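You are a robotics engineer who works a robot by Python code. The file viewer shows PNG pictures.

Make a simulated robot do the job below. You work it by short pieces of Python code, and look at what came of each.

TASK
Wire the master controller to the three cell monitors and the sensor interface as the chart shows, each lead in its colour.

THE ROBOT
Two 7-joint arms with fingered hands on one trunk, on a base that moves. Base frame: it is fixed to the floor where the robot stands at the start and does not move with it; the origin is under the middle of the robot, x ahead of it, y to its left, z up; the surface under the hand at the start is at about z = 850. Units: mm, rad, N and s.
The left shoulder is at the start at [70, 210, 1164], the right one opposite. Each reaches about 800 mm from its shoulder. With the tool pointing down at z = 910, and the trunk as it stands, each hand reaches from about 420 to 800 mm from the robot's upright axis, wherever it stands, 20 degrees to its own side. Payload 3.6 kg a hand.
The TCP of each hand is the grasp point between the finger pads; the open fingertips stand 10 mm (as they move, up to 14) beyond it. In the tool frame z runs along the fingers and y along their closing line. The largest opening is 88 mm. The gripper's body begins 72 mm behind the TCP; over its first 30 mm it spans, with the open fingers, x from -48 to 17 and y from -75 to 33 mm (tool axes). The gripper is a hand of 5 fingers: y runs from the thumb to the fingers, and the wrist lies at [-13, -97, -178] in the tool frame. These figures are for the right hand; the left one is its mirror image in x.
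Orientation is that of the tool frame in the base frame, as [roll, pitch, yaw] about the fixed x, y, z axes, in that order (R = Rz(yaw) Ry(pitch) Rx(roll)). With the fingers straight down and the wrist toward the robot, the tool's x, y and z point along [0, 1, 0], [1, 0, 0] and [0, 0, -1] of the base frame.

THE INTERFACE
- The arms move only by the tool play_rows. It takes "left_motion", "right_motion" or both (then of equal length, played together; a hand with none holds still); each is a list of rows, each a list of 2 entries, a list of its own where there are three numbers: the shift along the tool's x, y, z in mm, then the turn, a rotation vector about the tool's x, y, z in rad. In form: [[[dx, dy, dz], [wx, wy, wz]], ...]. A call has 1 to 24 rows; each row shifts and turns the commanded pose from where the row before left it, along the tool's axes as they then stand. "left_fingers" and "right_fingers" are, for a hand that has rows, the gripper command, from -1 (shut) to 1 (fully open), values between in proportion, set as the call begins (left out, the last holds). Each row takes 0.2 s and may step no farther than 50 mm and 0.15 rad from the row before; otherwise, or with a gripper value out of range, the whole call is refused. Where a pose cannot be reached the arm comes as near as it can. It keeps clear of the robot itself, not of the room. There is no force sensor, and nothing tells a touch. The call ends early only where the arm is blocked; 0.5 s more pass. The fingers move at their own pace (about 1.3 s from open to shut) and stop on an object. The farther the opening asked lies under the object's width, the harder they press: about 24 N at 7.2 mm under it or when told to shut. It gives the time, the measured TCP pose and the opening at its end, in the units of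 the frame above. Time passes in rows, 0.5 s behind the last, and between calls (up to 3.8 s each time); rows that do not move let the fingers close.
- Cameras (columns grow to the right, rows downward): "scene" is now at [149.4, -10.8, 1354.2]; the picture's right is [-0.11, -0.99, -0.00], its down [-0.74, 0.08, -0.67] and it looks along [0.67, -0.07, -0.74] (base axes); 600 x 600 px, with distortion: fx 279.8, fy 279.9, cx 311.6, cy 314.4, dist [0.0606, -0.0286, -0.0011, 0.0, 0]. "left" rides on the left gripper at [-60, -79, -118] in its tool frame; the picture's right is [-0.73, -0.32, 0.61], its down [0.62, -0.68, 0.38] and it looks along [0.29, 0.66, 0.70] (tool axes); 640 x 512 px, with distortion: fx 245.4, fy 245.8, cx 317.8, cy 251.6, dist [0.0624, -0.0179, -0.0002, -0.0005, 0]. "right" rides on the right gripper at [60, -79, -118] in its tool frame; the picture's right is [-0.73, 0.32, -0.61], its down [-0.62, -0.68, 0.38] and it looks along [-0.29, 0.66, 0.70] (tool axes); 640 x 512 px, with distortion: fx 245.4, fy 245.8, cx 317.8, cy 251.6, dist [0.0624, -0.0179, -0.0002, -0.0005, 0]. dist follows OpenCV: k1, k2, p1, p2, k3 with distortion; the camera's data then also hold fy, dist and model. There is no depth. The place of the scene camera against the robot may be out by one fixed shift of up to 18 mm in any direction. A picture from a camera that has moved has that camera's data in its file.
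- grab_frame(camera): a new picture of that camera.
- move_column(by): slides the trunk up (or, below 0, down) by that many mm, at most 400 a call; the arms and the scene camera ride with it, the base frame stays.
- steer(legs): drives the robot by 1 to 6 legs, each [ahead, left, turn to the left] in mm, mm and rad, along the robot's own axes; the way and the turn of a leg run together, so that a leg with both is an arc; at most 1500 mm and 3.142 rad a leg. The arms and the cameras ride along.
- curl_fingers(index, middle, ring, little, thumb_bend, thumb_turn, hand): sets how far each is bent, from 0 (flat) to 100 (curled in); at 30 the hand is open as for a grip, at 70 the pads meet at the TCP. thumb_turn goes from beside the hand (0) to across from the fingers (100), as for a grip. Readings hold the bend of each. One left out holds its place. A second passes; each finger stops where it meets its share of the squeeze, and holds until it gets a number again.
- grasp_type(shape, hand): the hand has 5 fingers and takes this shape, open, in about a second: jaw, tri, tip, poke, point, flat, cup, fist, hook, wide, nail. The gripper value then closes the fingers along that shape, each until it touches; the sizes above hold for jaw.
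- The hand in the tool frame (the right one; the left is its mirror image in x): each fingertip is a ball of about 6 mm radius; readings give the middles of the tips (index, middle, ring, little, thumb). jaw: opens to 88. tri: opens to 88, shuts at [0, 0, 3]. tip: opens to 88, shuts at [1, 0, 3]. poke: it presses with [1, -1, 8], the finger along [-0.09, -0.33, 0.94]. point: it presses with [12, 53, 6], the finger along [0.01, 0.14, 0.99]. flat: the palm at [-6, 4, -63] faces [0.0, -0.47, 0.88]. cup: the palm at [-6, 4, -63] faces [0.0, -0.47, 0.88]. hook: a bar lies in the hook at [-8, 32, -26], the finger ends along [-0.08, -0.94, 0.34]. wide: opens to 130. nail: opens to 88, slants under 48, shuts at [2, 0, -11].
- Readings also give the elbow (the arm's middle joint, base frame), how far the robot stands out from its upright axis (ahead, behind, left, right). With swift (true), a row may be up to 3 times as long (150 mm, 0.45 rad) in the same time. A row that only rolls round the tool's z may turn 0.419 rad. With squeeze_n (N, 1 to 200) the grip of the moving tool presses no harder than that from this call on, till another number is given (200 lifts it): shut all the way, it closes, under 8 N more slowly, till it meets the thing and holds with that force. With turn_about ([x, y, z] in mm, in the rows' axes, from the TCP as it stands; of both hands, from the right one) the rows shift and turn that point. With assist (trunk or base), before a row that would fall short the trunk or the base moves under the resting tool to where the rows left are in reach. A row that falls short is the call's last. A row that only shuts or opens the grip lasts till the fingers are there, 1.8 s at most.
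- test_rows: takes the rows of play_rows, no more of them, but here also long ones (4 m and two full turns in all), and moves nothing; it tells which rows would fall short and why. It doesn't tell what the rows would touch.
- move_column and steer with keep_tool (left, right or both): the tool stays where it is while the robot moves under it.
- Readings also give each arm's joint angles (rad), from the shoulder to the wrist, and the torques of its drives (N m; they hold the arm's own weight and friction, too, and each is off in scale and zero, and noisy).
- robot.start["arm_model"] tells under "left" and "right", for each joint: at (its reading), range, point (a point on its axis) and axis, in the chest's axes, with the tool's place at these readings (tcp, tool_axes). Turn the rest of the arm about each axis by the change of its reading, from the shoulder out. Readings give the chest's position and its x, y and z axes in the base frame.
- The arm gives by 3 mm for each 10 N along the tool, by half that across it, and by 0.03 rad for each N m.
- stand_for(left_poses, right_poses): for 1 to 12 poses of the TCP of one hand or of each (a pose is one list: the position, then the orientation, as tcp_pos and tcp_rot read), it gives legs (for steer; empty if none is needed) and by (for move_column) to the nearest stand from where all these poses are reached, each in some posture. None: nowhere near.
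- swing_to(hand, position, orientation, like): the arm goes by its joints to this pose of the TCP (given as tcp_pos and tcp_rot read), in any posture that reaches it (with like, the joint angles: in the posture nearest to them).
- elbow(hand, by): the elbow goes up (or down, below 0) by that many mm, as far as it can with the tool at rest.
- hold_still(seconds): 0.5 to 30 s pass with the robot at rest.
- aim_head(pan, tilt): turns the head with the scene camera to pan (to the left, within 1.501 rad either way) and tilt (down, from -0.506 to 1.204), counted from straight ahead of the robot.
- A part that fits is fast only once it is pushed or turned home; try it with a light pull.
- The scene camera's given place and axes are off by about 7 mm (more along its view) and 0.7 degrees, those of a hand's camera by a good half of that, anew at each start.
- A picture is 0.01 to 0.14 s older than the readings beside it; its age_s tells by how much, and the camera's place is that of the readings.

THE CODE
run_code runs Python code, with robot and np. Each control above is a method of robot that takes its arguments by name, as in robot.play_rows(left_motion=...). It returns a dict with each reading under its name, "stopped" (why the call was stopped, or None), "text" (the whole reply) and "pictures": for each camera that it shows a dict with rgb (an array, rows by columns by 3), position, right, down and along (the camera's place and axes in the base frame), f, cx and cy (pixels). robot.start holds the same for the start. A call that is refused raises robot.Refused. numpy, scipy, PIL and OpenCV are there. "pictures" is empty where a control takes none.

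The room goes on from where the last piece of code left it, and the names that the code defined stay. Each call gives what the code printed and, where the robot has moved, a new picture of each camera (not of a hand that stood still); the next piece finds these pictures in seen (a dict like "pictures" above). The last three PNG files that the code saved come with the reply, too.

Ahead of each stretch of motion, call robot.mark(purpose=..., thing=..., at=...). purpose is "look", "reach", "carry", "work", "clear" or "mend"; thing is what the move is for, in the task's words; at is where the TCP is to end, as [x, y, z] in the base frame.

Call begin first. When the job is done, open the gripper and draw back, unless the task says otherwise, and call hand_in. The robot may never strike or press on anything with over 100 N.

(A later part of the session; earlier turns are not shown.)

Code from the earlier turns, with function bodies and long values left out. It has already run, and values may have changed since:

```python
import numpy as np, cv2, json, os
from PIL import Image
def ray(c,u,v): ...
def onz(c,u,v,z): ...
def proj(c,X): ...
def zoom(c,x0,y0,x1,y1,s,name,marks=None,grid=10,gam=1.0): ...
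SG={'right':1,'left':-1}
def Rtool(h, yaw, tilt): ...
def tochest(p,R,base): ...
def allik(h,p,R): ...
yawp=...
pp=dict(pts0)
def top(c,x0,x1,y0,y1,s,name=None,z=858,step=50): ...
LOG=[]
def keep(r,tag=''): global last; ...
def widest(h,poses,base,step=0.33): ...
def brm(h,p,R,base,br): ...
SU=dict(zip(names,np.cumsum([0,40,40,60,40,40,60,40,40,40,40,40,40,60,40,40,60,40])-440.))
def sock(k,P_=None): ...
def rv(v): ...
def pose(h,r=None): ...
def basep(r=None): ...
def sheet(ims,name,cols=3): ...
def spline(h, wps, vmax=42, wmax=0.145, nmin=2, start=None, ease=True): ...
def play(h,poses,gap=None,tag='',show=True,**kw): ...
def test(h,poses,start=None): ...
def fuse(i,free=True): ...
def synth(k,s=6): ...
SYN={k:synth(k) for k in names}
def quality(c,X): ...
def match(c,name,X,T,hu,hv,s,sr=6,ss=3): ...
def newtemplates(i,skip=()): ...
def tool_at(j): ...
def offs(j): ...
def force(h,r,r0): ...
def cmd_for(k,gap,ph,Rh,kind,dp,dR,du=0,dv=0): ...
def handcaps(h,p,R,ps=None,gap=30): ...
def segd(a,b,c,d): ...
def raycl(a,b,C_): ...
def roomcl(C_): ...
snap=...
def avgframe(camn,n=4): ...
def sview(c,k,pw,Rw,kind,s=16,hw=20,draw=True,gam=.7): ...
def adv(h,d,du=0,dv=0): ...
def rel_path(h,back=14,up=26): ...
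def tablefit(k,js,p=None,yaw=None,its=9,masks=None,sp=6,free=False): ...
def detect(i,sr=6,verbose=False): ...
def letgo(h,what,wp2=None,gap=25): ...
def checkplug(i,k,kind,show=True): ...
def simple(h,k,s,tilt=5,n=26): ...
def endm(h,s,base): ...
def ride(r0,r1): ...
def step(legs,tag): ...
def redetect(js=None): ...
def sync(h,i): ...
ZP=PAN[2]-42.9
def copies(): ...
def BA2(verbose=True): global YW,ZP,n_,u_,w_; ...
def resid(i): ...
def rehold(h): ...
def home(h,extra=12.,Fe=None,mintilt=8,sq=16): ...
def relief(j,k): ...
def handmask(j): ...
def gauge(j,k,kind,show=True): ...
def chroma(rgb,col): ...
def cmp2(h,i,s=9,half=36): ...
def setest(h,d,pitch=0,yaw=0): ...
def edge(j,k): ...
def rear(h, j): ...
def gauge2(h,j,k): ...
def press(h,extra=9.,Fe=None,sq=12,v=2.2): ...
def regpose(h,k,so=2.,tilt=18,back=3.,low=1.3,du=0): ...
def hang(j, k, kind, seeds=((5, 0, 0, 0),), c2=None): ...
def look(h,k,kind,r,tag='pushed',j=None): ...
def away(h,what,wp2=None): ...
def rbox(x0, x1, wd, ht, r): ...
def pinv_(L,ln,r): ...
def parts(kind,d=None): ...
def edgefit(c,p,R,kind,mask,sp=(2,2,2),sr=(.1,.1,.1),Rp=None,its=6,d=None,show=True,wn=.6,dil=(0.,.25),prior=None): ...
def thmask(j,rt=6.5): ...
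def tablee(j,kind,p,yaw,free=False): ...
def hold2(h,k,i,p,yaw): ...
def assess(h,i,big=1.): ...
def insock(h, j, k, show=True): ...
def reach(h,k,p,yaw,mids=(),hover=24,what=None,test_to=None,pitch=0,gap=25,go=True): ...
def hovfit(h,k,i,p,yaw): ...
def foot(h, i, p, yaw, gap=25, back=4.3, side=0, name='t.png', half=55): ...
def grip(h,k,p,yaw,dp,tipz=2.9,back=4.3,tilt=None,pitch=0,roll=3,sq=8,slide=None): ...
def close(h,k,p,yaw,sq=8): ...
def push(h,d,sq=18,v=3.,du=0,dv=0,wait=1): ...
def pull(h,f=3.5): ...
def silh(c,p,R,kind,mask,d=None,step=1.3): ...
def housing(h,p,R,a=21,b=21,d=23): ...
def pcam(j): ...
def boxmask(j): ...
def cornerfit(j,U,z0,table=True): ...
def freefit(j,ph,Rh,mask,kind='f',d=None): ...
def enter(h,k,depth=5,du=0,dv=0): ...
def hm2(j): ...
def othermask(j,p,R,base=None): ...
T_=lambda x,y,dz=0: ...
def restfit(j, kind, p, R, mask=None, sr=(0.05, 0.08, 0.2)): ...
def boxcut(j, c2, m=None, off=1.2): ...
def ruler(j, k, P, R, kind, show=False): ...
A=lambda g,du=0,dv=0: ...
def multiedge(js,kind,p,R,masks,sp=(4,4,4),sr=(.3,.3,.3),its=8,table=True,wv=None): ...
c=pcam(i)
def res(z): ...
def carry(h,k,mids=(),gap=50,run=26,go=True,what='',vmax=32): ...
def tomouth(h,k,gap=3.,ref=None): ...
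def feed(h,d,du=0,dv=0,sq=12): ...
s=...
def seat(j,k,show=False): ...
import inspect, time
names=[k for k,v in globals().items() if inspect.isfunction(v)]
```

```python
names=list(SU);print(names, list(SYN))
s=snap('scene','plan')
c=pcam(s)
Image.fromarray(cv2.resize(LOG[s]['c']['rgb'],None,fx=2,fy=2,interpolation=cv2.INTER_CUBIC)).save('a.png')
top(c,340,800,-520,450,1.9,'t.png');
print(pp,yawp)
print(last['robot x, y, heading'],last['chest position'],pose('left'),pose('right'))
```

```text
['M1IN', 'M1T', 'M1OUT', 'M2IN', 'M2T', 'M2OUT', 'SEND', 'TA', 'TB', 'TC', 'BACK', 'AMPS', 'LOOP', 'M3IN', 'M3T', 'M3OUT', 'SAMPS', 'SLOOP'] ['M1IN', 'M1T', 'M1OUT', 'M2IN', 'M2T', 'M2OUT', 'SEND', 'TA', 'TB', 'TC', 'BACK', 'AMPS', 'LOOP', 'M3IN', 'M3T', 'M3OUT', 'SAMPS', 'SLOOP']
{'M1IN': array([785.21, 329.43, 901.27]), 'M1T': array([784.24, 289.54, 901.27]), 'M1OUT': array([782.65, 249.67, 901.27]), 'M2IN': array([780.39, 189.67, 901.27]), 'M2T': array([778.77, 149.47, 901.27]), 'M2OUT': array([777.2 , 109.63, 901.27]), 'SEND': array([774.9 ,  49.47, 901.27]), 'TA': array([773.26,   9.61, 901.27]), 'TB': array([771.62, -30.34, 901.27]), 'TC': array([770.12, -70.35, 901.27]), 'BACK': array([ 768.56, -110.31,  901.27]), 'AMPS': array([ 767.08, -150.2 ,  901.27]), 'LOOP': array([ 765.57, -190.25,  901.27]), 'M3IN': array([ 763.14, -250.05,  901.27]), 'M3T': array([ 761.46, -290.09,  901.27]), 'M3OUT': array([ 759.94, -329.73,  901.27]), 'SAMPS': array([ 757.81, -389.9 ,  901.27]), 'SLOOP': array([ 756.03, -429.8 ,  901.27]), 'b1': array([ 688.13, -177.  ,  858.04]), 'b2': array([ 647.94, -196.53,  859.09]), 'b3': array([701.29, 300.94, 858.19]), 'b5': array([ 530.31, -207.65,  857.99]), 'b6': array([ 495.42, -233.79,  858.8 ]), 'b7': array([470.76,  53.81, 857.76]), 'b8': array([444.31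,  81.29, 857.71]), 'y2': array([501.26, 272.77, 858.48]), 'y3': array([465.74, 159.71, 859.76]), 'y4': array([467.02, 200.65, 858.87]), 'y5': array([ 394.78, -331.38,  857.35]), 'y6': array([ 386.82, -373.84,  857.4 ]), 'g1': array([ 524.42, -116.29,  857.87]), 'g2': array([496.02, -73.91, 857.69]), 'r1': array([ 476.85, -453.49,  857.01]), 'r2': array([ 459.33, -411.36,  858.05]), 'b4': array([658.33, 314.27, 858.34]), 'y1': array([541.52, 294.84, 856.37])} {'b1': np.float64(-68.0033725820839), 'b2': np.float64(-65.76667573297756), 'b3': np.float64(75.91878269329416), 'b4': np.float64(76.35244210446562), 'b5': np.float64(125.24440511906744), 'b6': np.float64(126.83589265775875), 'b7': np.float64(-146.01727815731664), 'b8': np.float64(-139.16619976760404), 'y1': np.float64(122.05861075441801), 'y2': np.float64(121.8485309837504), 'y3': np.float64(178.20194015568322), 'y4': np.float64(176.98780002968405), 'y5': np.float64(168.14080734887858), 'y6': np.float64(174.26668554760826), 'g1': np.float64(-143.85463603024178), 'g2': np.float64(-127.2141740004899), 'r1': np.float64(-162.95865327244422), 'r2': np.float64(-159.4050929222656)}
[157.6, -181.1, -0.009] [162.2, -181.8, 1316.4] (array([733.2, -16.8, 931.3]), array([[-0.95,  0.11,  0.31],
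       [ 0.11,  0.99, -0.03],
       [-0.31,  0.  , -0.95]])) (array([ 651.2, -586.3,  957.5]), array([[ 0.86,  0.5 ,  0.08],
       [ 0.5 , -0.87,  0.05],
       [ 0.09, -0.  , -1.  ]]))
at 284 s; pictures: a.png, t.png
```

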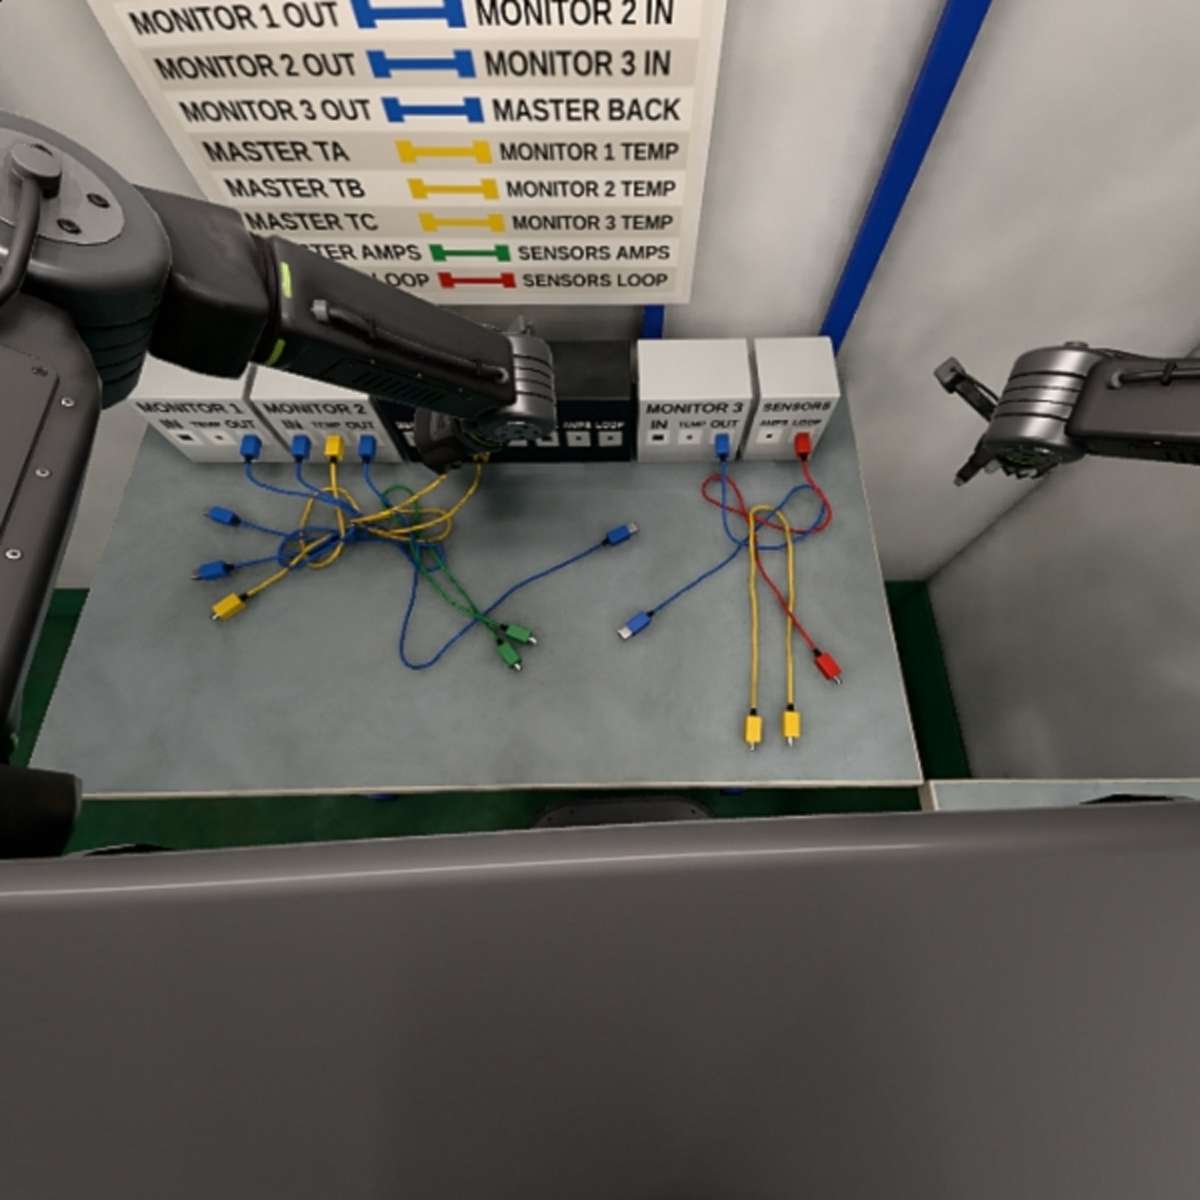

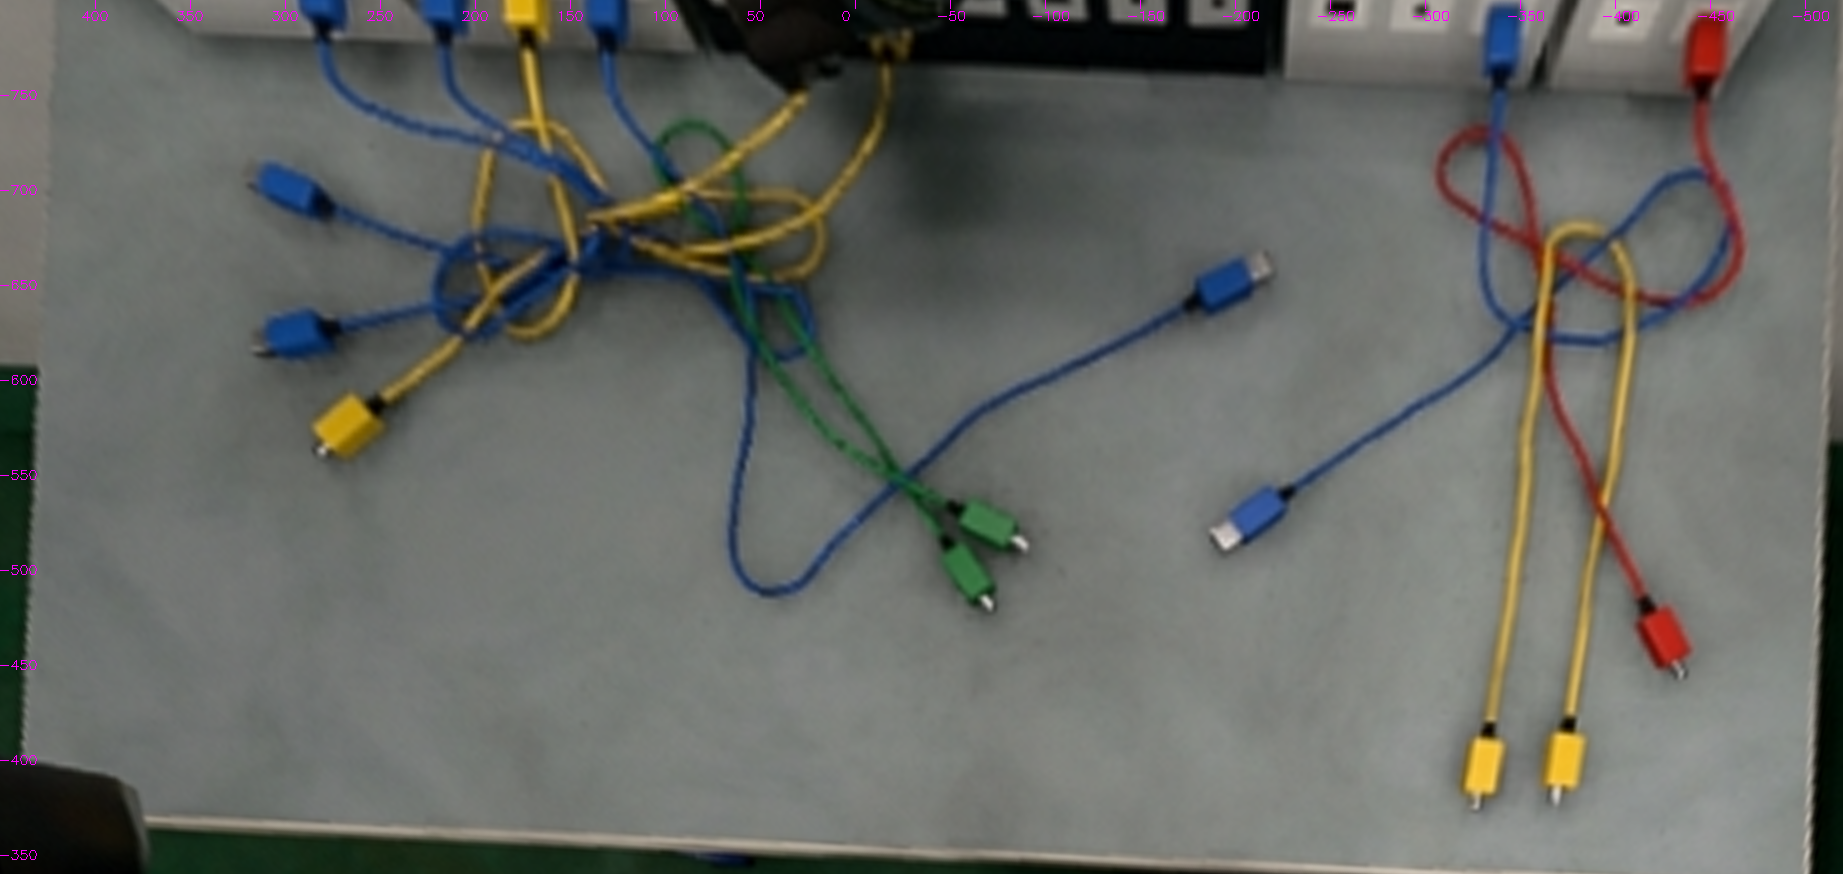

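```python
print(last['text'][:1500])
for k,(x,y,a) in dict(b2=(651,-194,-65),b3=(700,298,65),b4=(624,293,100),y1=(576,267,130),b5=(531,-211,125),y5=(397,-331,168),y6=(400,-373,174),r2=(465,-425,-150),g1=(524,-70,-115),g2=(497,-60,-145)).items():
    pp[k]=np.array([x,y,ZP]);yawp[k]=a
am=robot.start['arm_model']['right'];print(am)
```

```text
clock: 283.8
left_tcp_pos: [733.2, -16.8, 931.3]
left_tcp_rot: [3.139, 0.312, 3.029]
left_finger_gap: 21.4
left_shape: tri
left_bend: [59.0, 59.0, 95.0, 96.0, 60.0, 100.0]
left_fingertips: [[-6.6, 17.1, 4.5], [7.1, 16.5, 3.9], [21.0, -6.6, -46.3], [30.7, -7.4, -51.6], [0.3, -18.0, 3.0]]
left_joint angles: [1.574, 0.215, -2.358, 1.401, 1.162, -1.309, 2.988]
left_joint torques: [15.46, 1.05, 2.9, -0.8, -0.34, -0.4, 0.03]
left_elbow: [535.8, 73.8, 1297.9]
right_tcp_pos: [651.2, -586.3, 957.5]
right_tcp_rot: [-3.14, -0.09, 0.521]
right_finger_gap: 25.3
right_shape: tri
right_bend: [58.0, 59.0, 95.0, 96.0, 58.0, 100.0]
right_fingertips: [[7.2, 19.1, 4.4], [-6.6, 18.2, 2.9], [-21.6, -5.7, -47.4], [-30.5, -6.7, -51.9], [0.8, -19.3, 1.9]]
right_joint angles: [1.574, 1.117, -2.187, 1.824, 0.688, -1.176, 2.185]
right_joint torques: [10.18, 0.38, 5.39, 0.5, -0.36, -0.19, 0.08]
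right_elbow: [382.0, -657.7, 1299.5]
left joints allow a turn about the tool's z of: [6.283, -0.175]
trunk travel left (down, up): [-854.0, 86.0]
robot x, y, heading: [157.6, -181.1, -0.009]
stands out: [596.0, 267.0, 330.0, 551.0]
chest position: [162.2, -181.8, 1316.4]
chest axes: [[1.0, -0.0061, -0.0031], [0.0061, 1.0, 0.0011], [0.0031, -0.0011, 1.0]]
head pan, tilt: [-0.052, 1.197]
{'at': [-0.20228, 2.21727, 0.3934, 2.02511, 1.75161, -0.9067, 0.78697], 'range': [[-1.15192, 2.96706], [-0.40143, 2.56563], [-2.56563, 2.56563], [0.03491, 2.51327], [-2.86234, 2.86234], [-1.41372, 1.41372], [-3.00197, 3.00197]], 'point': [[67.1, -141.9, 0.4], [67.1, -209.9, 0.4], [78.1, -283.3, 54.7], [131.9, -448.0, 185.0], [223.4, -413.9, 187.5], [384.9, -303.4, 156.9], [418.1, -303.5, 113.1]], 'axis': [[0.0, -1.0, 0.0004], [-0.9801, 0.0001, 0.1985], [0.1196, -0.798, 0.5906], [-0.2294, 0.5566, 0.7985], [0.8155, 0.5578, -0.1546], [0.564, -0.7058, 0.4287], [0.605, -0.0002, -0.7962]], 'slides': [False, False, False, False, False, False, False], 'tcp': [482.4, -290.9, -20.6], 'tool_axes': [[-0.0001, 1.0, -0.0003], [1.0, 0.0001, 0.004], [0.004, -0.0003, -1.0]]}
at 284 s; pictures: none, as the robot has not moved
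```

```python
t0=time.time()
for hd in (0,-15,-30,-45):
  for by in (-100,0,60,120,200,300):
    row=[]
    for bx in (100,160,220):
        for cz in (1320,1390):
            v,path=widest('right',simple('right','b2','M3IN',n=14),(bx,by,np.radians(hd),cz))
            br='' if path is None else ('A' if path[0][0][2]<0 and path[0][0][5]<0 else 'B' if path[0][0][2]<0 else 'C' if path[0][0][5]>0 else 'D')
            row.append('%5.2f%s'%(v,br or ' '))
    print(hd,by,' '.join(row))
print(time.time()-t0)
for hd in (0,-15,-30,-45):
    print('left',hd,[round(endm('left','M3IN',(bx,by,np.radians(hd),1320)),2) for bx in (160,220) for by in (-200,-150)])
```

```text
0 -100 -9.00  -9.00  -9.00  -9.00   0.05B -5.00 
0 0 -9.00  -9.00  -0.02B -9.00   0.07B  0.10B
0 60 -9.00  -9.00   0.00B -9.00   0.06B  0.11B
0 120 -9.00  -9.00   0.01B -9.00   0.06B  0.12B
0 200 -9.00  -9.00   0.15C -9.00   0.07B  0.14B
0 300 -9.00  -9.00  -9.00  -9.00   0.34D -9.00 
-15 -100 -9.00  -9.00  -9.00  -9.00  -9.00  -9.00 
-15 0 -9.00  -9.00  -9.00  -9.00  -5.00  -9.00 
-15 60 -9.00  -9.00  -9.00  -9.00   0.00B -9.00 
-15 120 -9.00  -9.00  -9.00  -9.00   0.00B -9.00 
-15 200 -9.00  -9.00  -9.00  -9.00   0.00B -9.00 
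-15 300 -9.00  -9.00  -9.00  -9.00  -9.00  -9.00 
-30 -100 -9.00  -9.00  -9.00  -9.00  -9.00  -9.00 
-30 0 -9.00  -9.00  -9.00  -9.00  -9.00  -9.00 
-30 60 -9.00  -9.00  -9.00  -9.00  -9.00  -9.00 
-30 120 -9.00  -9.00  -9.00  -9.00  -9.00  -9.00 
-30 200 -9.00  -9.00  -9.00  -9.00  -9.00  -9.00 
-30 300 -9.00  -9.00  -9.00  -9.00  -9.00  -9.00 
-45 -100 -9.00  -9.00  -9.00  -9.00  -9.00  -9.00 
-45 0 -9.00  -9.00  -9.00  -9.00  -9.00  -9.00 
-45 60 -9.00  -9.00  -9.00  -9.00  -9.00  -9.00 
-45 120 -9.00  -9.00  -9.00  -9.00  -9.00  -9.00 
-45 200 -9.00  -9.00  -9.00  -9.00  -9.00  -9.00 
-45 300 -9.00  -9.00  -9.00  -9.00  -9.00  -9.00 
1.5301809310913086
left 0 [-9, -9, -9, -9]
left -15 [-9, -9, np.float64(-0.14), -5]
left -30 [np.float64(-0.1), np.float64(-0.07), np.float64(-0.09), np.float64(-0.02)]
left -45 [np.float64(-0.05), np.float64(-0.0), np.float64(-0.0), np.float64(-0.04)]
at 284 s; pictures: none, as the robot has not moved
```

```python
def simple2(h,p,y0,s,tilt=7,n_=14):
    a=np.r_[p[:2],861];b=sock(s)+[-86,3,3];ps=[(a,Rtool(h,y0,tilt))]
    m=max(n_,int(abs(y0)/8))
    for t in np.linspace(0,1,m): ps.append((a+(b-a)*t+[0,0,30*(1-t)+15*np.sin(np.pi*t)],Rtool(h,y0+(-2-y0)*t,tilt)))
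    ps+= [(b+[40,0,0],Rtool(h,-2,tilt)),(b+[75,-2,0],Rtool(h,-2,tilt))];return ps
def brn(q): return 'A' if q[2]<0 and q[5]<0 else 'B' if q[2]<0 else 'C' if q[5]>0 else 'D'
jobs=[('b2',-65,'M3IN'),('g1',-115,'SAMPS'),('g1',245,'SAMPS'),('g1',-115,'AMPS'),('g2',-145,'AMPS'),('g2',215,'AMPS'),('g2',215,'SAMPS'),('r2',210,'LOOP'),('r2',-150,'LOOP'),('y5',168,'TC'),('y6',174,'M3T'),('b5',125,'BACK')]
print('             ',' '.join('%s%+4d'%(j[0],j[1]) for j in jobs))
for bx in (160,190):
  for cz in (1280,1320,1360):
    for by in (0,60,120,180,240):
        row=[]
        for k,y0,s_ in jobs:
            v,path=widest('right',simple2('right',pp[k],y0,s_),(bx,by,0,cz))
            row.append('%5.2f%s'%(v,brn(path[0][0])) if v>-.5 else '   -  ')
        print('%3d %4d %4d'%(bx,by,cz),' '.join(row))
```

```text
b2 -65 g1-115 g1+245 g1-115 g2-145 g2+215 g2+215 r2+210 r2-150 y5+168 y6+174 b5+125
160    0 1280    -    0.03B  0.15A  0.03B  0.02B  0.05A  0.15A  0.06A  0.03B    -    0.10B    -  
160   60 1280 -0.01B  0.02B  0.19A  0.03B  0.03B  0.08A  0.19A -0.01A  0.01B    -   -0.02B  0.06A
160  120 1280 -0.01B  0.02B  0.27A  0.04B  0.03B  0.11A  0.28A    -      -      -      -   -0.01A
160  180 1280 -0.00B    -      -    0.03B  0.03B  0.12A    -      -      -    0.02B  0.09B    -  
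160  240 1280  0.21C    -      -    0.02B  0.01B  0.16A    -      -      -   -0.02B    -      -  
160    0 1320    -    0.06B  0.19A  0.03B  0.02B  0.06A  0.19A  0.04A  0.06B    -      -      -  
160   60 1320  0.01B  0.06B  0.25A  0.05B  0.06B  0.08A  0.25A  0.03A  0.05B    -    0.16B  0.07A
160  120 1320  0.01B  0.05B  0.29A  0.05B  0.05B  0.13A  0.34A  0.01A  0.01B    -    0.08A    -  
160  180 1320  0.03C    -      -    0.05B  0.05B  0.16A    -      -      -      -    0.16B    -  
160  240 1320  0.14C    -      -    0.05B  0.06B  0.21A    -      -      -    0.12B    -    0.00A
160    0 1360    -    0.09B  0.24A    -      -      -    0.24A  0.09B  0.09B    -    0.03A    -  
160   60 1360 -0.02B  0.09B  0.31A  0.06B  0.06B  0.10A  0.31A  0.13B  0.08B    -    0.05A    -  
160  120 1360  0.01B    -      -    0.08B  0.07B  0.15A    -      -      -      -    0.20A  0.12B
160  180 1360    -      -      -    0.08B  0.08B  0.20A    -      -      -      -      -    0.17B
160  240 1360    -      -      -    0.09B  0.09B  0.26A    -      -      -    0.07B    -    0.05A
190    0 1280  0.02B  0.03B  0.11A  0.06B  0.05B    -    0.11A    -    0.04B    -      -      -  
190   60 1280  0.02B  0.02B  0.17A  0.05B  0.05B -0.01A  0.17A -0.01B  0.02B    -      -      -  
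190  120 1280  0.02B  0.01B  0.24A  0.05B  0.05B  0.05A  0.24A    -   -0.02B    -      -      -  
190  180 1280  0.01B  0.01B  0.23A  0.03B  0.04B  0.10A  0.31A    -      -      -    0.20B    -  
190  240 1280  0.21C    -      -    0.02B  0.02B  0.08A    -      -      -      -   -0.01B    -  
190    0 1320  0.04B  0.07B  0.16A  0.06B  0.05B    -    0.16A    -    0.07B    -      -      -  
190   60 1320  0.05B  0.07B  0.23A  0.07B  0.07B -0.00A  0.23A    -    0.07B    -      -      -  
190  120 1320  0.05B  0.06B  0.30A  0.06B  0.06B  0.05A  0.30A    -    0.05B    -    0.03A    -  
190  180 1320  0.05B  0.05B  0.27A  0.07B  0.06B  0.13A  0.41A    -      -      -    0.16A    -  
190  240 1320  0.24C    -      -    0.06B  0.05B  0.17A    -      -      -      -      -      -  
190    0 1360  0.04B  0.10B  0.21A  0.07B  0.07B -0.01A  0.21A  0.00B  0.10B    -      -      -  
190   60 1360  0.06B  0.11B  0.28A  0.08B  0.08B  0.02A  0.28A  0.04B  0.10B    -    0.16B  0.00A
190  120 1360  0.08B  0.10B  0.34A  0.10B  0.09B  0.07A  0.36A  0.06B  0.05B    -    0.15A  0.03B
190  180 1360  0.08B    -      -    0.10B  0.10B  0.14A    -      -      -    0.06B  0.23B  0.10B
190  240 1360  0.24C    -      -    0.10B  0.09B  0.22A    -      -      -    0.12B    -    0.18B
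at 284 s; pictures: none, as the robot has not moved
```

```python
for yw in (-65,-50,-35):
  print('yaw',yw)
  for hd in (0,-15,-30):
    for cz in (1260,1320):
      print(hd,cz,' '.join('%5.2f'%brm('right',np.r_[pp['b2'][:2],861],Rtool('right',yw,7),(160,by,np.radians(hd),cz),'A') for by in (120,200,260,320,380,440,500)))
```

```text
yaw -65
0 1260 -0.05 -0.05 -0.00 -5.00 -9.00 -9.00 -9.00
0 1320 -0.10  0.02 -5.00 -9.00 -9.00 -9.00 -9.00
-15 1260 -5.00 -9.00 -9.00 -9.00 -9.00 -9.00 -9.00
-15 1320 -9.00 -9.00 -9.00 -9.00 -9.00 -9.00 -9.00
-30 1260 -9.00 -9.00 -9.00 -9.00 -9.00 -9.00 -9.00
-30 1320 -9.00 -9.00 -9.00 -9.00 -9.00 -9.00 -9.00
yaw -50
0 1260 -0.11  0.01  0.06  0.08 -5.00 -9.00 -9.00
0 1320 -0.07  0.06  0.12 -5.00 -9.00 -9.00 -9.00
-15 1260 -0.04 -0.02 -5.00 -9.00 -9.00 -9.00 -9.00
-15 1320 -9.00 -9.00 -9.00 -9.00 -9.00 -9.00 -9.00
-30 1260 -9.00 -9.00 -9.00 -9.00 -9.00 -9.00 -9.00
-30 1320 -9.00 -9.00 -9.00 -9.00 -9.00 -9.00 -9.00
yaw -35
0 1260 -0.07  0.06  0.12  0.15  0.21 -5.00 -9.00
0 1320 -0.04  0.10  0.19  0.24 -5.00 -9.00 -9.00
-15 1260  0.05  0.07  0.10 -5.00 -9.00 -9.00 -9.00
-15 1320  0.06 -5.00 -5.00 -9.00 -9.00 -9.00 -9.00
-30 1260 -9.00 -9.00 -9.00 -9.00 -9.00 -9.00 -9.00
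-30 1320 -9.00 -9.00 -9.00 -9.00 -9.00 -9.00 -9.00
at 284 s; pictures: none, as the robot has not moved
```

```python
def widestA(h,poses,base,step=0.33):
    prev=None;hist=[]
    for p,R in poses:
        r=allik(h,*tochest(p,R,base))
        if r is None or r[3]<10: return -9,None
        Q,E,mg,rs=r;s_=mg.min(1);ok=(s_>-0.1)&(-SG[h]*E[:,1]>150)&(Q[:,2]<0)&(Q[:,5]<0);Q,E,s_=Q[ok],E[ok],s_[ok]
        if not len(Q): return -5,None
        if prev is None: val=s_;bp=None
        else:
            D=np.abs(Q[:,None]-prev[0][None]).max(2);V=np.where(D<step,prev[1][None]-D*1e-3,-9);bp=V.argmax(1);val=np.minimum(s_,V.max(1))+s_*1e-3
        prev=(Q,val);hist.append((Q,E,bp))
    i=prev[1].argmax();v=prev[1][i];path=[]
    for Q,E,bp in hist[::-1]:
        path.append((Q[i],E[i]));i=bp[i] if bp is not None else 0
    return v,path[::-1]
for y0 in (-65,-55):
  print(y0)
  for hd in (0,8,16):
    for bx in (160,190):
      for cz in (1280,1320):
        print(hd,bx,cz,' '.join('%5.2f'%widestA('right',simple2('right',pp['b2'],y0,'M3IN'),(bx,by,np.radians(hd),cz))[0] for by in (170,200,230,260,290,320)))
v,path=widestA('right',simple2('right',pp['b2'],-55,'M3IN'),(160,230,0,1320));print(v,path[0],path[-1])
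```

```text
-65
0 160 1280 -5.00 -0.05 -0.00 -0.01 -0.01 -9.00
0 160 1320 -0.06 -0.01  0.02 -9.00 -9.00 -9.00
0 190 1280 -5.00 -5.00 -0.09 -0.02  0.02  0.02
0 190 1320 -5.00 -5.00 -0.05  0.02  0.07 -9.00
8 160 1280 -5.00 -5.00 -0.06  0.01  0.03  0.02
8 160 1320 -5.00 -0.09 -0.02  0.06  0.07 -9.00
8 190 1280 -5.00 -5.00 -5.00 -0.08  0.00  0.04
8 190 1320 -5.00 -5.00 -5.00 -0.05  0.04  0.11
16 160 1280 -9.00 -5.00 -5.00 -0.03  0.03  0.05
16 160 1320 -5.00 -5.00 -0.07  0.01  0.10  0.12
16 190 1280 -9.00 -9.00 -9.00 -5.00 -9.00 -9.00
16 190 1320 -5.00 -5.00 -5.00 -0.08  0.00  0.10
-55
0 160 1280 -0.07 -0.02  0.03  0.03  0.04 -9.00
0 160 1320 -0.04  0.02  0.06  0.07 -9.00 -9.00
0 190 1280 -5.00 -5.00 -0.05  0.02  0.05  0.06
0 190 1320 -5.00 -0.09 -0.03  0.04  0.11  0.12
8 160 1280 -5.00 -0.09 -0.02  0.04  0.06  0.07
8 160 1320 -5.00 -0.06  0.00  0.08  0.12 -9.00
8 190 1280 -5.00 -5.00 -5.00 -0.04  0.04  0.07
8 190 1320 -5.00 -5.00 -0.09 -0.02  0.06  0.14
16 160 1280 -9.00 -5.00 -0.07  0.01  0.05  0.08
16 160 1320 -5.00 -5.00 -0.05  0.03  0.12  0.15
16 190 1280 -9.00 -9.00 -5.00 -0.09 -0.09 -9.00
16 190 1320 -5.00 -5.00 -5.00 -0.05  0.04  0.13
0.05971655471337627 (array([ 1.33,  0.48, -2.46,  0.77,  1.86, -1.32,  2.87]), array([ 334.51, -335.94,  -86.63])) (array([ 1.32,  0.63, -2.15,  0.77,  1.21, -1.05,  2.16]), array([ 318.  , -370.39,  -78.71]))
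at 284 s; pictures: none, as the robot has not moved
```

```python
seenb=[]
for i,e in enumerate(LOG):
    r=e.get('r')
    if r is None or 'robot x, y, heading' not in r: continue
    b=np.array(r['robot x, y, heading'])
    if not seenb or np.abs(b[:2]-seenb[-1][:2]).max()>10:
        seenb.append(b);print(i,e.get('tag'),b,r['stands out'],r['chest position'])
print(robot.start.keys())
jobs=[('b3',65,'M1IN'),('b4',100,'SEND'),('y1',130,'M1T')]
for bx in (130,160):
  for cz in (1280,1320,1360):
    for by in (420,460,500,540,570,600):
        print(bx,by,cz,' '.join('%5.2f'%widestA('right',simple2('right',pp[k],y0,s_),(bx,by,0,cz))[0] for k,y0,s_ in jobs))
```

```text
0 start [-0.4 -0.2 -0. ] [610.0, 267.0, 474.0, 528.0] [1.8, -0.2, 1163.8]
6 stand1 [155.5  -23.3   -0.01] [610.0, 267.0, 486.0, 540.0] [160.4, -20.6, 1320.8]
53 hover b1 [ 157.6  -181.1    -0.01] [572.0, 267.0, 321.0, 551.0] [162.0, -183.1, 1318.5]
dict_keys(['stopped', 'text', 'clock', 'left_tcp_pos', 'left_tcp_rot', 'left_finger_gap', 'left_shape', 'left_bend', 'left_fingertips', 'left_joint angles', 'left_joint torques', 'left_elbow', 'right_tcp_pos', 'right_tcp_rot', 'right_finger_gap', 'right_shape', 'right_bend', 'right_fingertips', 'right_joint angles', 'right_joint torques', 'right_elbow', 'trunk travel left (down, up)', 'robot x, y, heading', 'stands out', 'chest position', 'chest axes', 'head pan, tilt', 'pictures', 'arm_model'])
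130 420 1280 -9.00  0.18 -9.00
130 460 1280 -9.00  0.21 -9.00
130 500 1280 -9.00 -9.00 -9.00
130 540 1280 -9.00 -9.00 -9.00
130 570 1280 -9.00 -9.00 -9.00
130 600 1280 -9.00 -9.00 -9.00
130 420 1320 -9.00 -9.00 -9.00
130 460 1320 -9.00 -9.00 -9.00
130 500 1320 -9.00 -9.00 -9.00
130 540 1320 -9.00 -9.00 -9.00
130 570 1320 -9.00 -9.00 -9.00
130 600 1320 -9.00 -9.00 -9.00
130 420 1360 -9.00 -9.00 -9.00
130 460 1360 -9.00 -9.00 -9.00
130 500 1360 -9.00 -9.00 -9.00
130 540 1360 -9.00 -9.00 -9.00
130 570 1360 -9.00 -9.00 -9.00
130 600 1360 -9.00 -9.00 -9.00
160 420 1280 -9.00  0.14  0.06
160 460 1280  0.06  0.18  0.08
160 500 1280  0.08  0.22  0.11
160 540 1280  0.11  0.26  0.11
160 570 1280  0.11 -9.00  0.11
160 600 1280  0.11 -9.00  0.13
160 420 1320 -9.00  0.19 -9.00
160 460 1320 -9.00  0.23 -9.00
160 500 1320 -9.00  0.27  0.11
160 540 1320  0.11 -9.00  0.14
160 570 1320  0.13 -9.00  0.16
160 600 1320  0.15 -9.00  0.16
160 420 1360 -9.00  0.24 -9.00
160 460 1360 -9.00 -9.00 -9.00
160 500 1360 -9.00 -9.00 -9.00
160 540 1360 -9.00 -9.00 -9.00
160 570 1360 -9.00 -9.00 -9.00
160 600 1360 -9.00 -9.00 -9.00
at 284 s; pictures: none, as the robot has not moved
```

```python
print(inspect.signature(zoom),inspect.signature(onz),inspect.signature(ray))
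c=pcam(s);print(c['position'])
im=LOG[s]['c']['rgb'];a=im[375:440,140:480];a=(255*(a/255.)**.5).astype(np.uint8)
Image.fromarray(cv2.resize(a,None,fx=5.5,fy=5.5,interpolation=cv2.INTER_CUBIC)).save('a.png')
for i in range(0,8): print(i,LOG[i].get('cam'),LOG[i].get('tag'),LOG[i]['c']['position'] if 'c' in LOG[i] else None)
sheet([(255*(LOG[i]['c']['rgb']/255.)**.6).astype(np.uint8) for i in range(0,3)],'b.png')
```

```text
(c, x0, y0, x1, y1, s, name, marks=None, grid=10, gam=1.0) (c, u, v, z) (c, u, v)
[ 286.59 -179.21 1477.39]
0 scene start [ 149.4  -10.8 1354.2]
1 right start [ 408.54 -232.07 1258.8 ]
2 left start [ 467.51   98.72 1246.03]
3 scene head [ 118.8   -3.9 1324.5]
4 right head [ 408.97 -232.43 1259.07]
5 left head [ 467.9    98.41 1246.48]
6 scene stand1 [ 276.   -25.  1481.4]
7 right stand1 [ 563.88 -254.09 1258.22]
at 284 s; pictures: a.png, b.png
```

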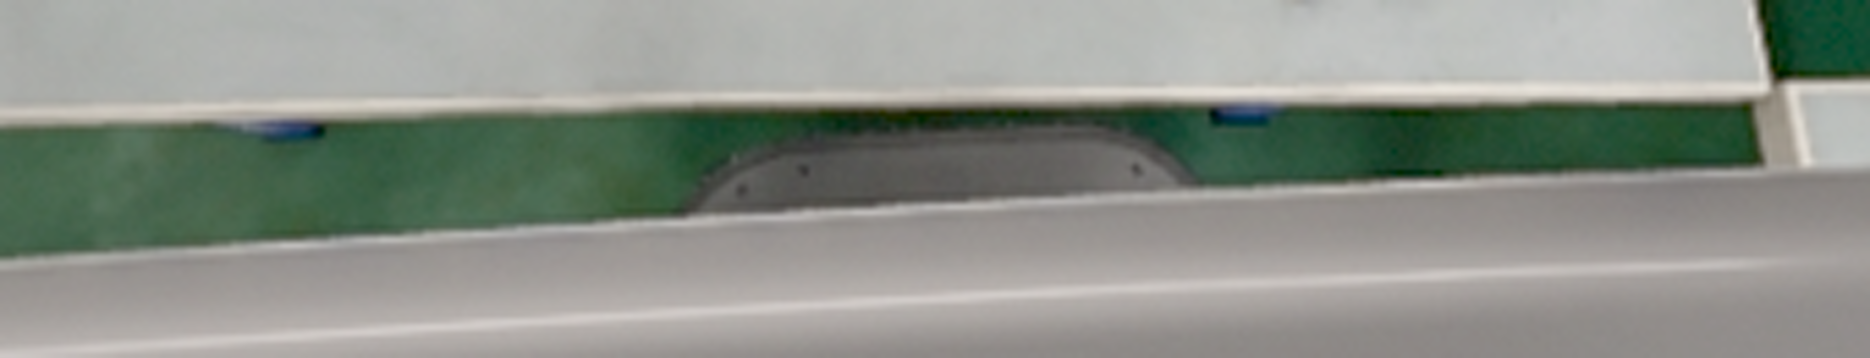

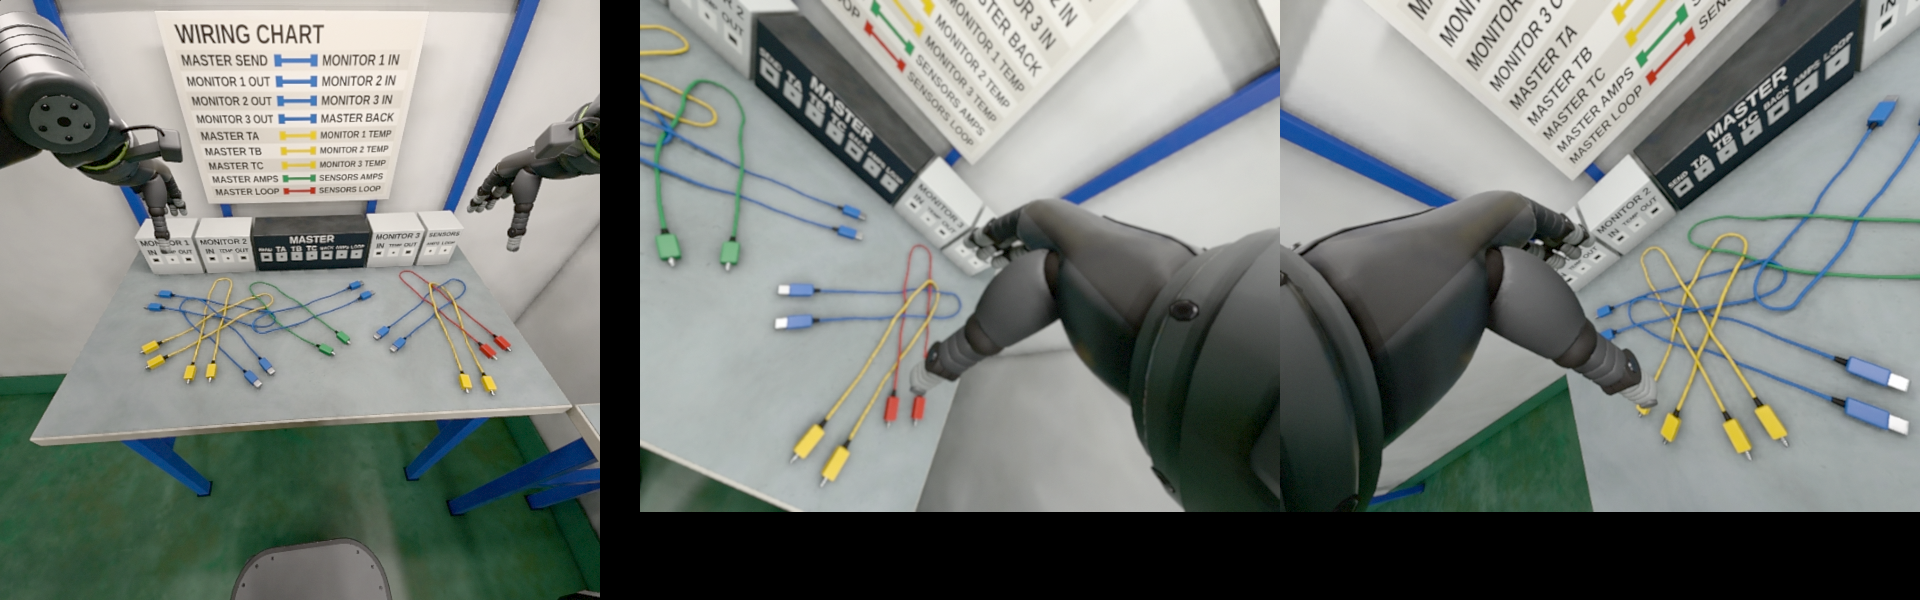

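```python
c=pcam(s);c0=LOG[0]['c']
for z in (100,150,200,250,300):
    print(z,onz(c,321.8,397.5,z)-[157.6,-181.1,0],onz(c0,313,538,z),onz(c0,231,590,z),onz(c0,390,580,z))
print('feet',onz(c,185,400.1,0),onz(c,198,399.5,0),onz(c,365.5,397.2,0),onz(c0,203,496,0),onz(c0,413,480,0))
zoom(c0,100,400,260,520,8,'a.png',gam=.6);
```

```text
100 [231.4  -56.79 100.  ] [238.33 -25.14 100.  ] [140.02 245.31 100.  ] [ 108.94 -258.68  100.  ]
150 [227.68 -54.66 150.  ] [234.79 -24.57 150.  ] [140.39 235.1  150.  ] [ 110.55 -248.8   150.  ]
200 [223.97 -52.53 200.  ] [231.24 -23.99 200.  ] [140.77 224.89 200.  ] [ 112.16 -238.92  200.  ]
250 [220.25 -50.4  250.  ] [227.7  -23.42 250.  ] [141.14 214.68 250.  ] [ 113.78 -229.04  250.  ]
300 [216.53 -48.27 300.  ] [224.15 -22.85 300.  ] [141.52 204.47 300.  ] [ 115.39 -219.15  300.  ]
feet [425.12 440.26   0.  ] [423.86 376.79   0.  ] [ 386.48 -462.67    0.  ] [425.79 402.09   0.  ] [ 388.87 -464.01    0.  ]
at 284 s; pictures: a.png
```

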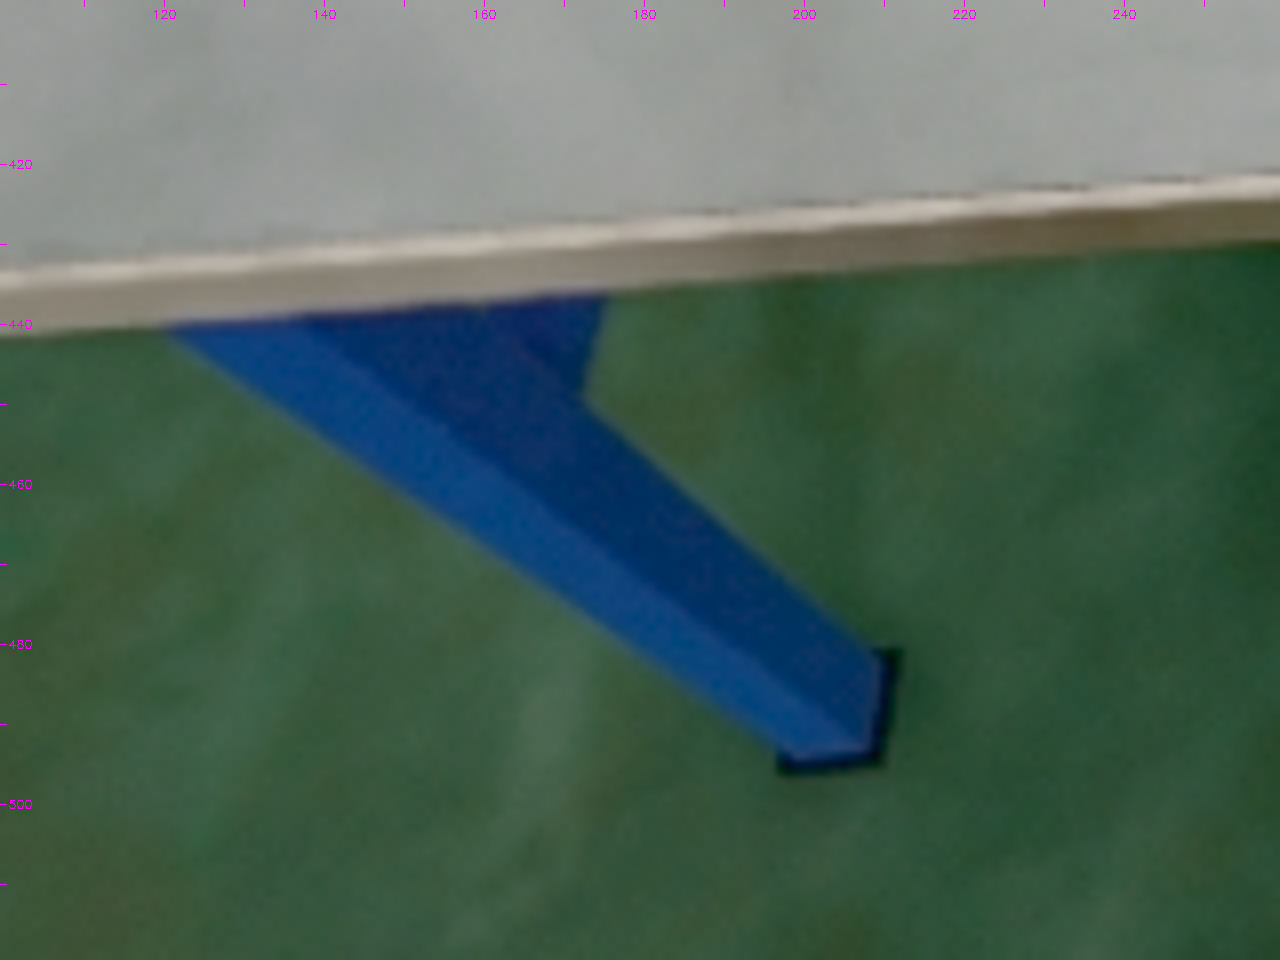

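```python
pts=np.array([[x,y,z] for x in (-100,50,200) for y in (500,700,900) for z in (0,500)],float)
sc=[]
for i,e in enumerate(LOG):
    if 'c' not in e or e['cam']=='scene': continue
    c_=e['c'];d=(pts-c_['position'])@np.array([c_['right'],c_['down'],c_['along']]).T
    ok=(d[:,2]>0)&(np.abs(d[:,0]/d[:,2])<1.25)&(np.abs(d[:,1]/d[:,2])<1.0)
    if ok.sum()>5: sc.append((ok.sum(),i,e['cam'],e.get('tag')))
sc.sort(reverse=True);print(sc[:12])
ims=[]
for _,i,_,_ in sc[:6:2]:
    c_=LOG[i]['c'];a=(255*(c_['rgb']/255.)**.7).astype(np.uint8).copy()
    for p in pts:
        if (p-c_['position'])@c_['along']>100:
            q=proj(c_,p)[0]
            if abs(q).max()<2000: cv2.circle(a,(int(q[0]),int(q[1])),3,(255,0,255) if p[2]==0 else (255,255,0),-1)
    ims.append(a)
if ims: sheet(ims,'a.png')
```

```text
[(np.int64(18), 150, 'left', 'clear TA'), (np.int64(18), 148, 'left', 'pushed TA'), (np.int64(18), 147, 'left', 'entered TA'), (np.int64(18), 146, 'left', 'mouth TA'), (np.int64(18), 145, 'left', 'so TA'), (np.int64(18), 137, 'left', 'mouth TA'), (np.int64(18), 136, 'left', 'back TA'), (np.int64(18), 135, 'left', 'entered TA'), (np.int64(18), 134, 'left', 'mouth TA'), (np.int64(18), 132, 'left', 'so TA'), (np.int64(18), 125, 'left', 'pushed M1OUT'), (np.int64(18), 124, 'left', 'entered M1OUT')]
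at 284 s; pictures: a.png
```

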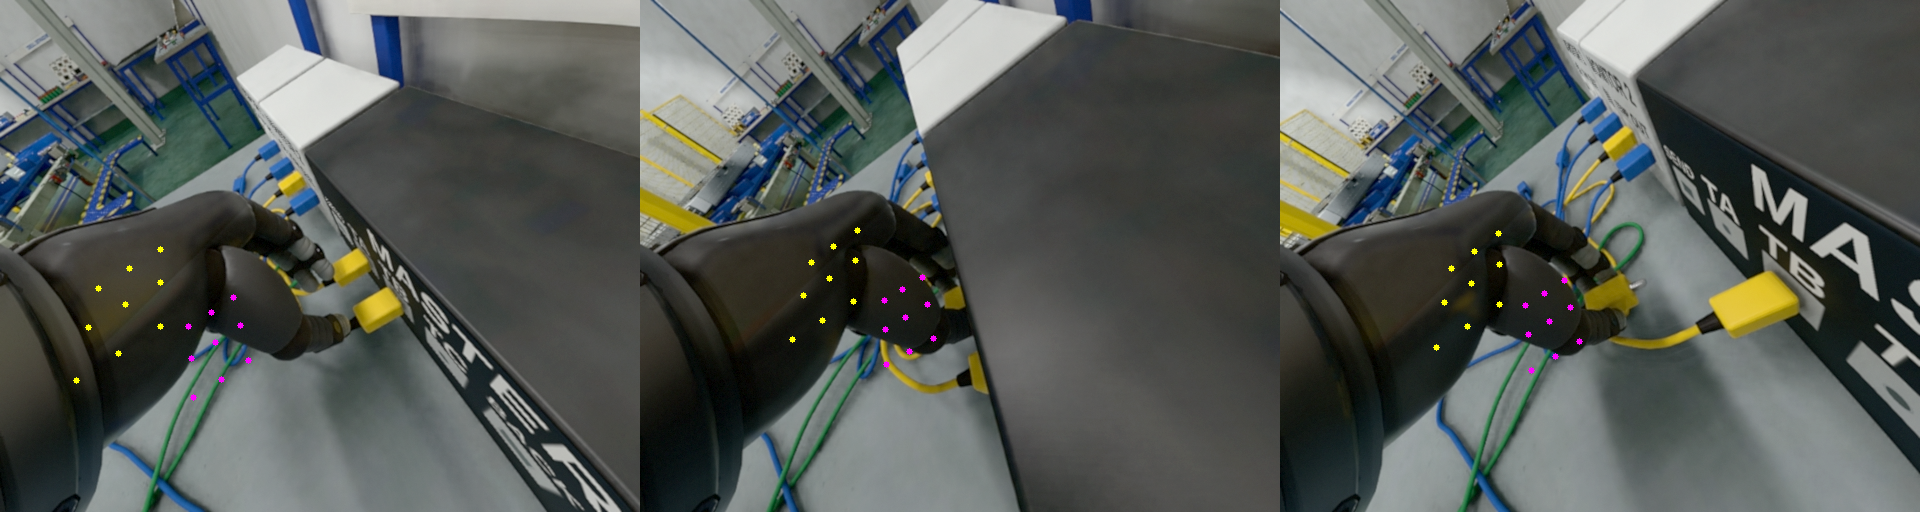

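```python
def slack(h,poses,base):
    v=[allik(h,*tochest(p,R,base)) for p,R in poses];return min(-99 if r is None else r[3] for r in v)
for bx in (165,175):
  for cz in (1275,1295,1317):
    for by in (490,510,530,550):
        b=(bx,by,-.009,cz)
        print(bx,by,cz,'  '.join('%5.2f/%3d'%(widestA('right',simple2('right',pp[k],y0,s_),b)[0],slack('right',simple2('right',pp[k],y0,s_),b)) for k,y0,s_ in jobs))
print('as used for left M1OUT',slack('left',[(sock('M1OUT')+[-11,0,3],Rtool('left',-2,7))],basep()),'TB',slack('left',[(sock('TB')+[-11,0,3],Rtool('left',-2,7))],basep()))
```

```text
165 490 1275  0.08/ 30   0.20/ 45   0.10/ 40
165 510 1275  0.09/ 34   0.22/ 39   0.11/ 44
165 530 1275  0.10/ 39   0.24/ 34   0.10/ 47
165 550 1275  0.11/ 42   0.27/ 27   0.10/ 49
165 490 1295  0.09/ 22   0.21/ 37   0.10/ 33
165 510 1295  0.09/ 27   0.23/ 32   0.12/ 36
165 530 1295  0.10/ 31   0.26/ 26   0.12/ 39
165 550 1295  0.12/ 35   0.28/ 20   0.12/ 41
165 490 1317 -9.00/ 14   0.26/ 28   0.11/ 24
165 510 1317  0.11/ 18   0.28/ 23   0.12/ 27
165 530 1317  0.11/ 23   0.30/ 18   0.13/ 30
165 550 1317  0.12/ 26  -9.00/ 12   0.14/ 32
175 490 1275  0.08/ 39   0.19/ 54   0.09/ 49
175 510 1275  0.09/ 44   0.20/ 48   0.10/ 53
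175 530 1275  0.10/ 48   0.23/ 43   0.09/ 56
175 550 1275  0.10/ 51   0.25/ 36   0.10/ 58
175 490 1295  0.08/ 31   0.21/ 46   0.09/ 42
175 510 1295  0.09/ 36   0.23/ 41   0.10/ 45
175 530 1295  0.09/ 40   0.25/ 35   0.11/ 48
175 550 1295  0.11/ 44   0.28/ 29   0.11/ 50
175 490 1317  0.09/ 22   0.24/ 37   0.09/ 33
175 510 1317  0.09/ 27   0.26/ 32   0.10/ 36
175 530 1317  0.10/ 31   0.29/ 26   0.12/ 39
175 550 1317  0.11/ 35   0.32/ 20   0.14/ 41
as used for left M1OUT 29.2310830585717 TB 32.232948090812556
at 284 s; pictures: none, as the robot has not moved
```

```python
h='left'
ps=spline(h,[(np.array([690.,0,968]),Rtool(h,-14,12)),(np.array([590.,110,1005]),Rtool(h,-35,5))],vmax=42)
r=test(h,ps)
if 'every row is in reach' in r['text']:
    robot.mark(purpose='clear',thing='left hand away from the seated plugs',at=[590,110,1005])
    play(h,ps,tag='park left')
    robot.mark(purpose='reach',thing='blue lead, plug for MONITOR 1 IN',at=[700,298,885])
    r=step([[1,700,0]],'stand left')
    print(r['text'][:200])
```

```text
every row is in reach
left fingertips at the last pose, as now bent (base frame): [[606.0, 119.0, 1003.0], [594.0, 127.0, 1001.0], [566.0, 119.0, 1051.0], [558.0, 123.0, 1055.0], [579.0, 94.0, 1003.0]]
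t 285.6 stop None | read-cmd [-1.6 -0.8 -0.6] [ 0.2  -0.27 -0.64] gap 21.3 
  q [1.955, 0.894, -2.567, 2.258, 0.752, -1.342, 2.574] tau [10.18, -1.06, 3.01, 0.89, -0.23, -0.49, 0.09] 
  tips [[-6.6, 17.1, 4.5], [7.1, 16.5, 3.9], [0.3, -18.0, 3.0]] chest [162.0, -181.9, 1316.2]
steer None [161.5, 525.6, 0.001] [164.4, 520.2, 1316.0] {'right': array([-2.39, -5.79, -0.23]), 'left': array([-2.07, -5.25,  0.3 ])}
clock: 289.7
left_tcp_pos: [589.9, 814.3, 1005.3]
left_tcp_rot: [3.137, 0.089, 2.526]
left_finger_gap: 21.3
left_shape: tri
left_bend: [59.0, 59.0, 95.0, 96.0, 60.0, 100.0]
left_fingertips: [[-6.6, 17
at 290 s; pictures: scene, right, left
```

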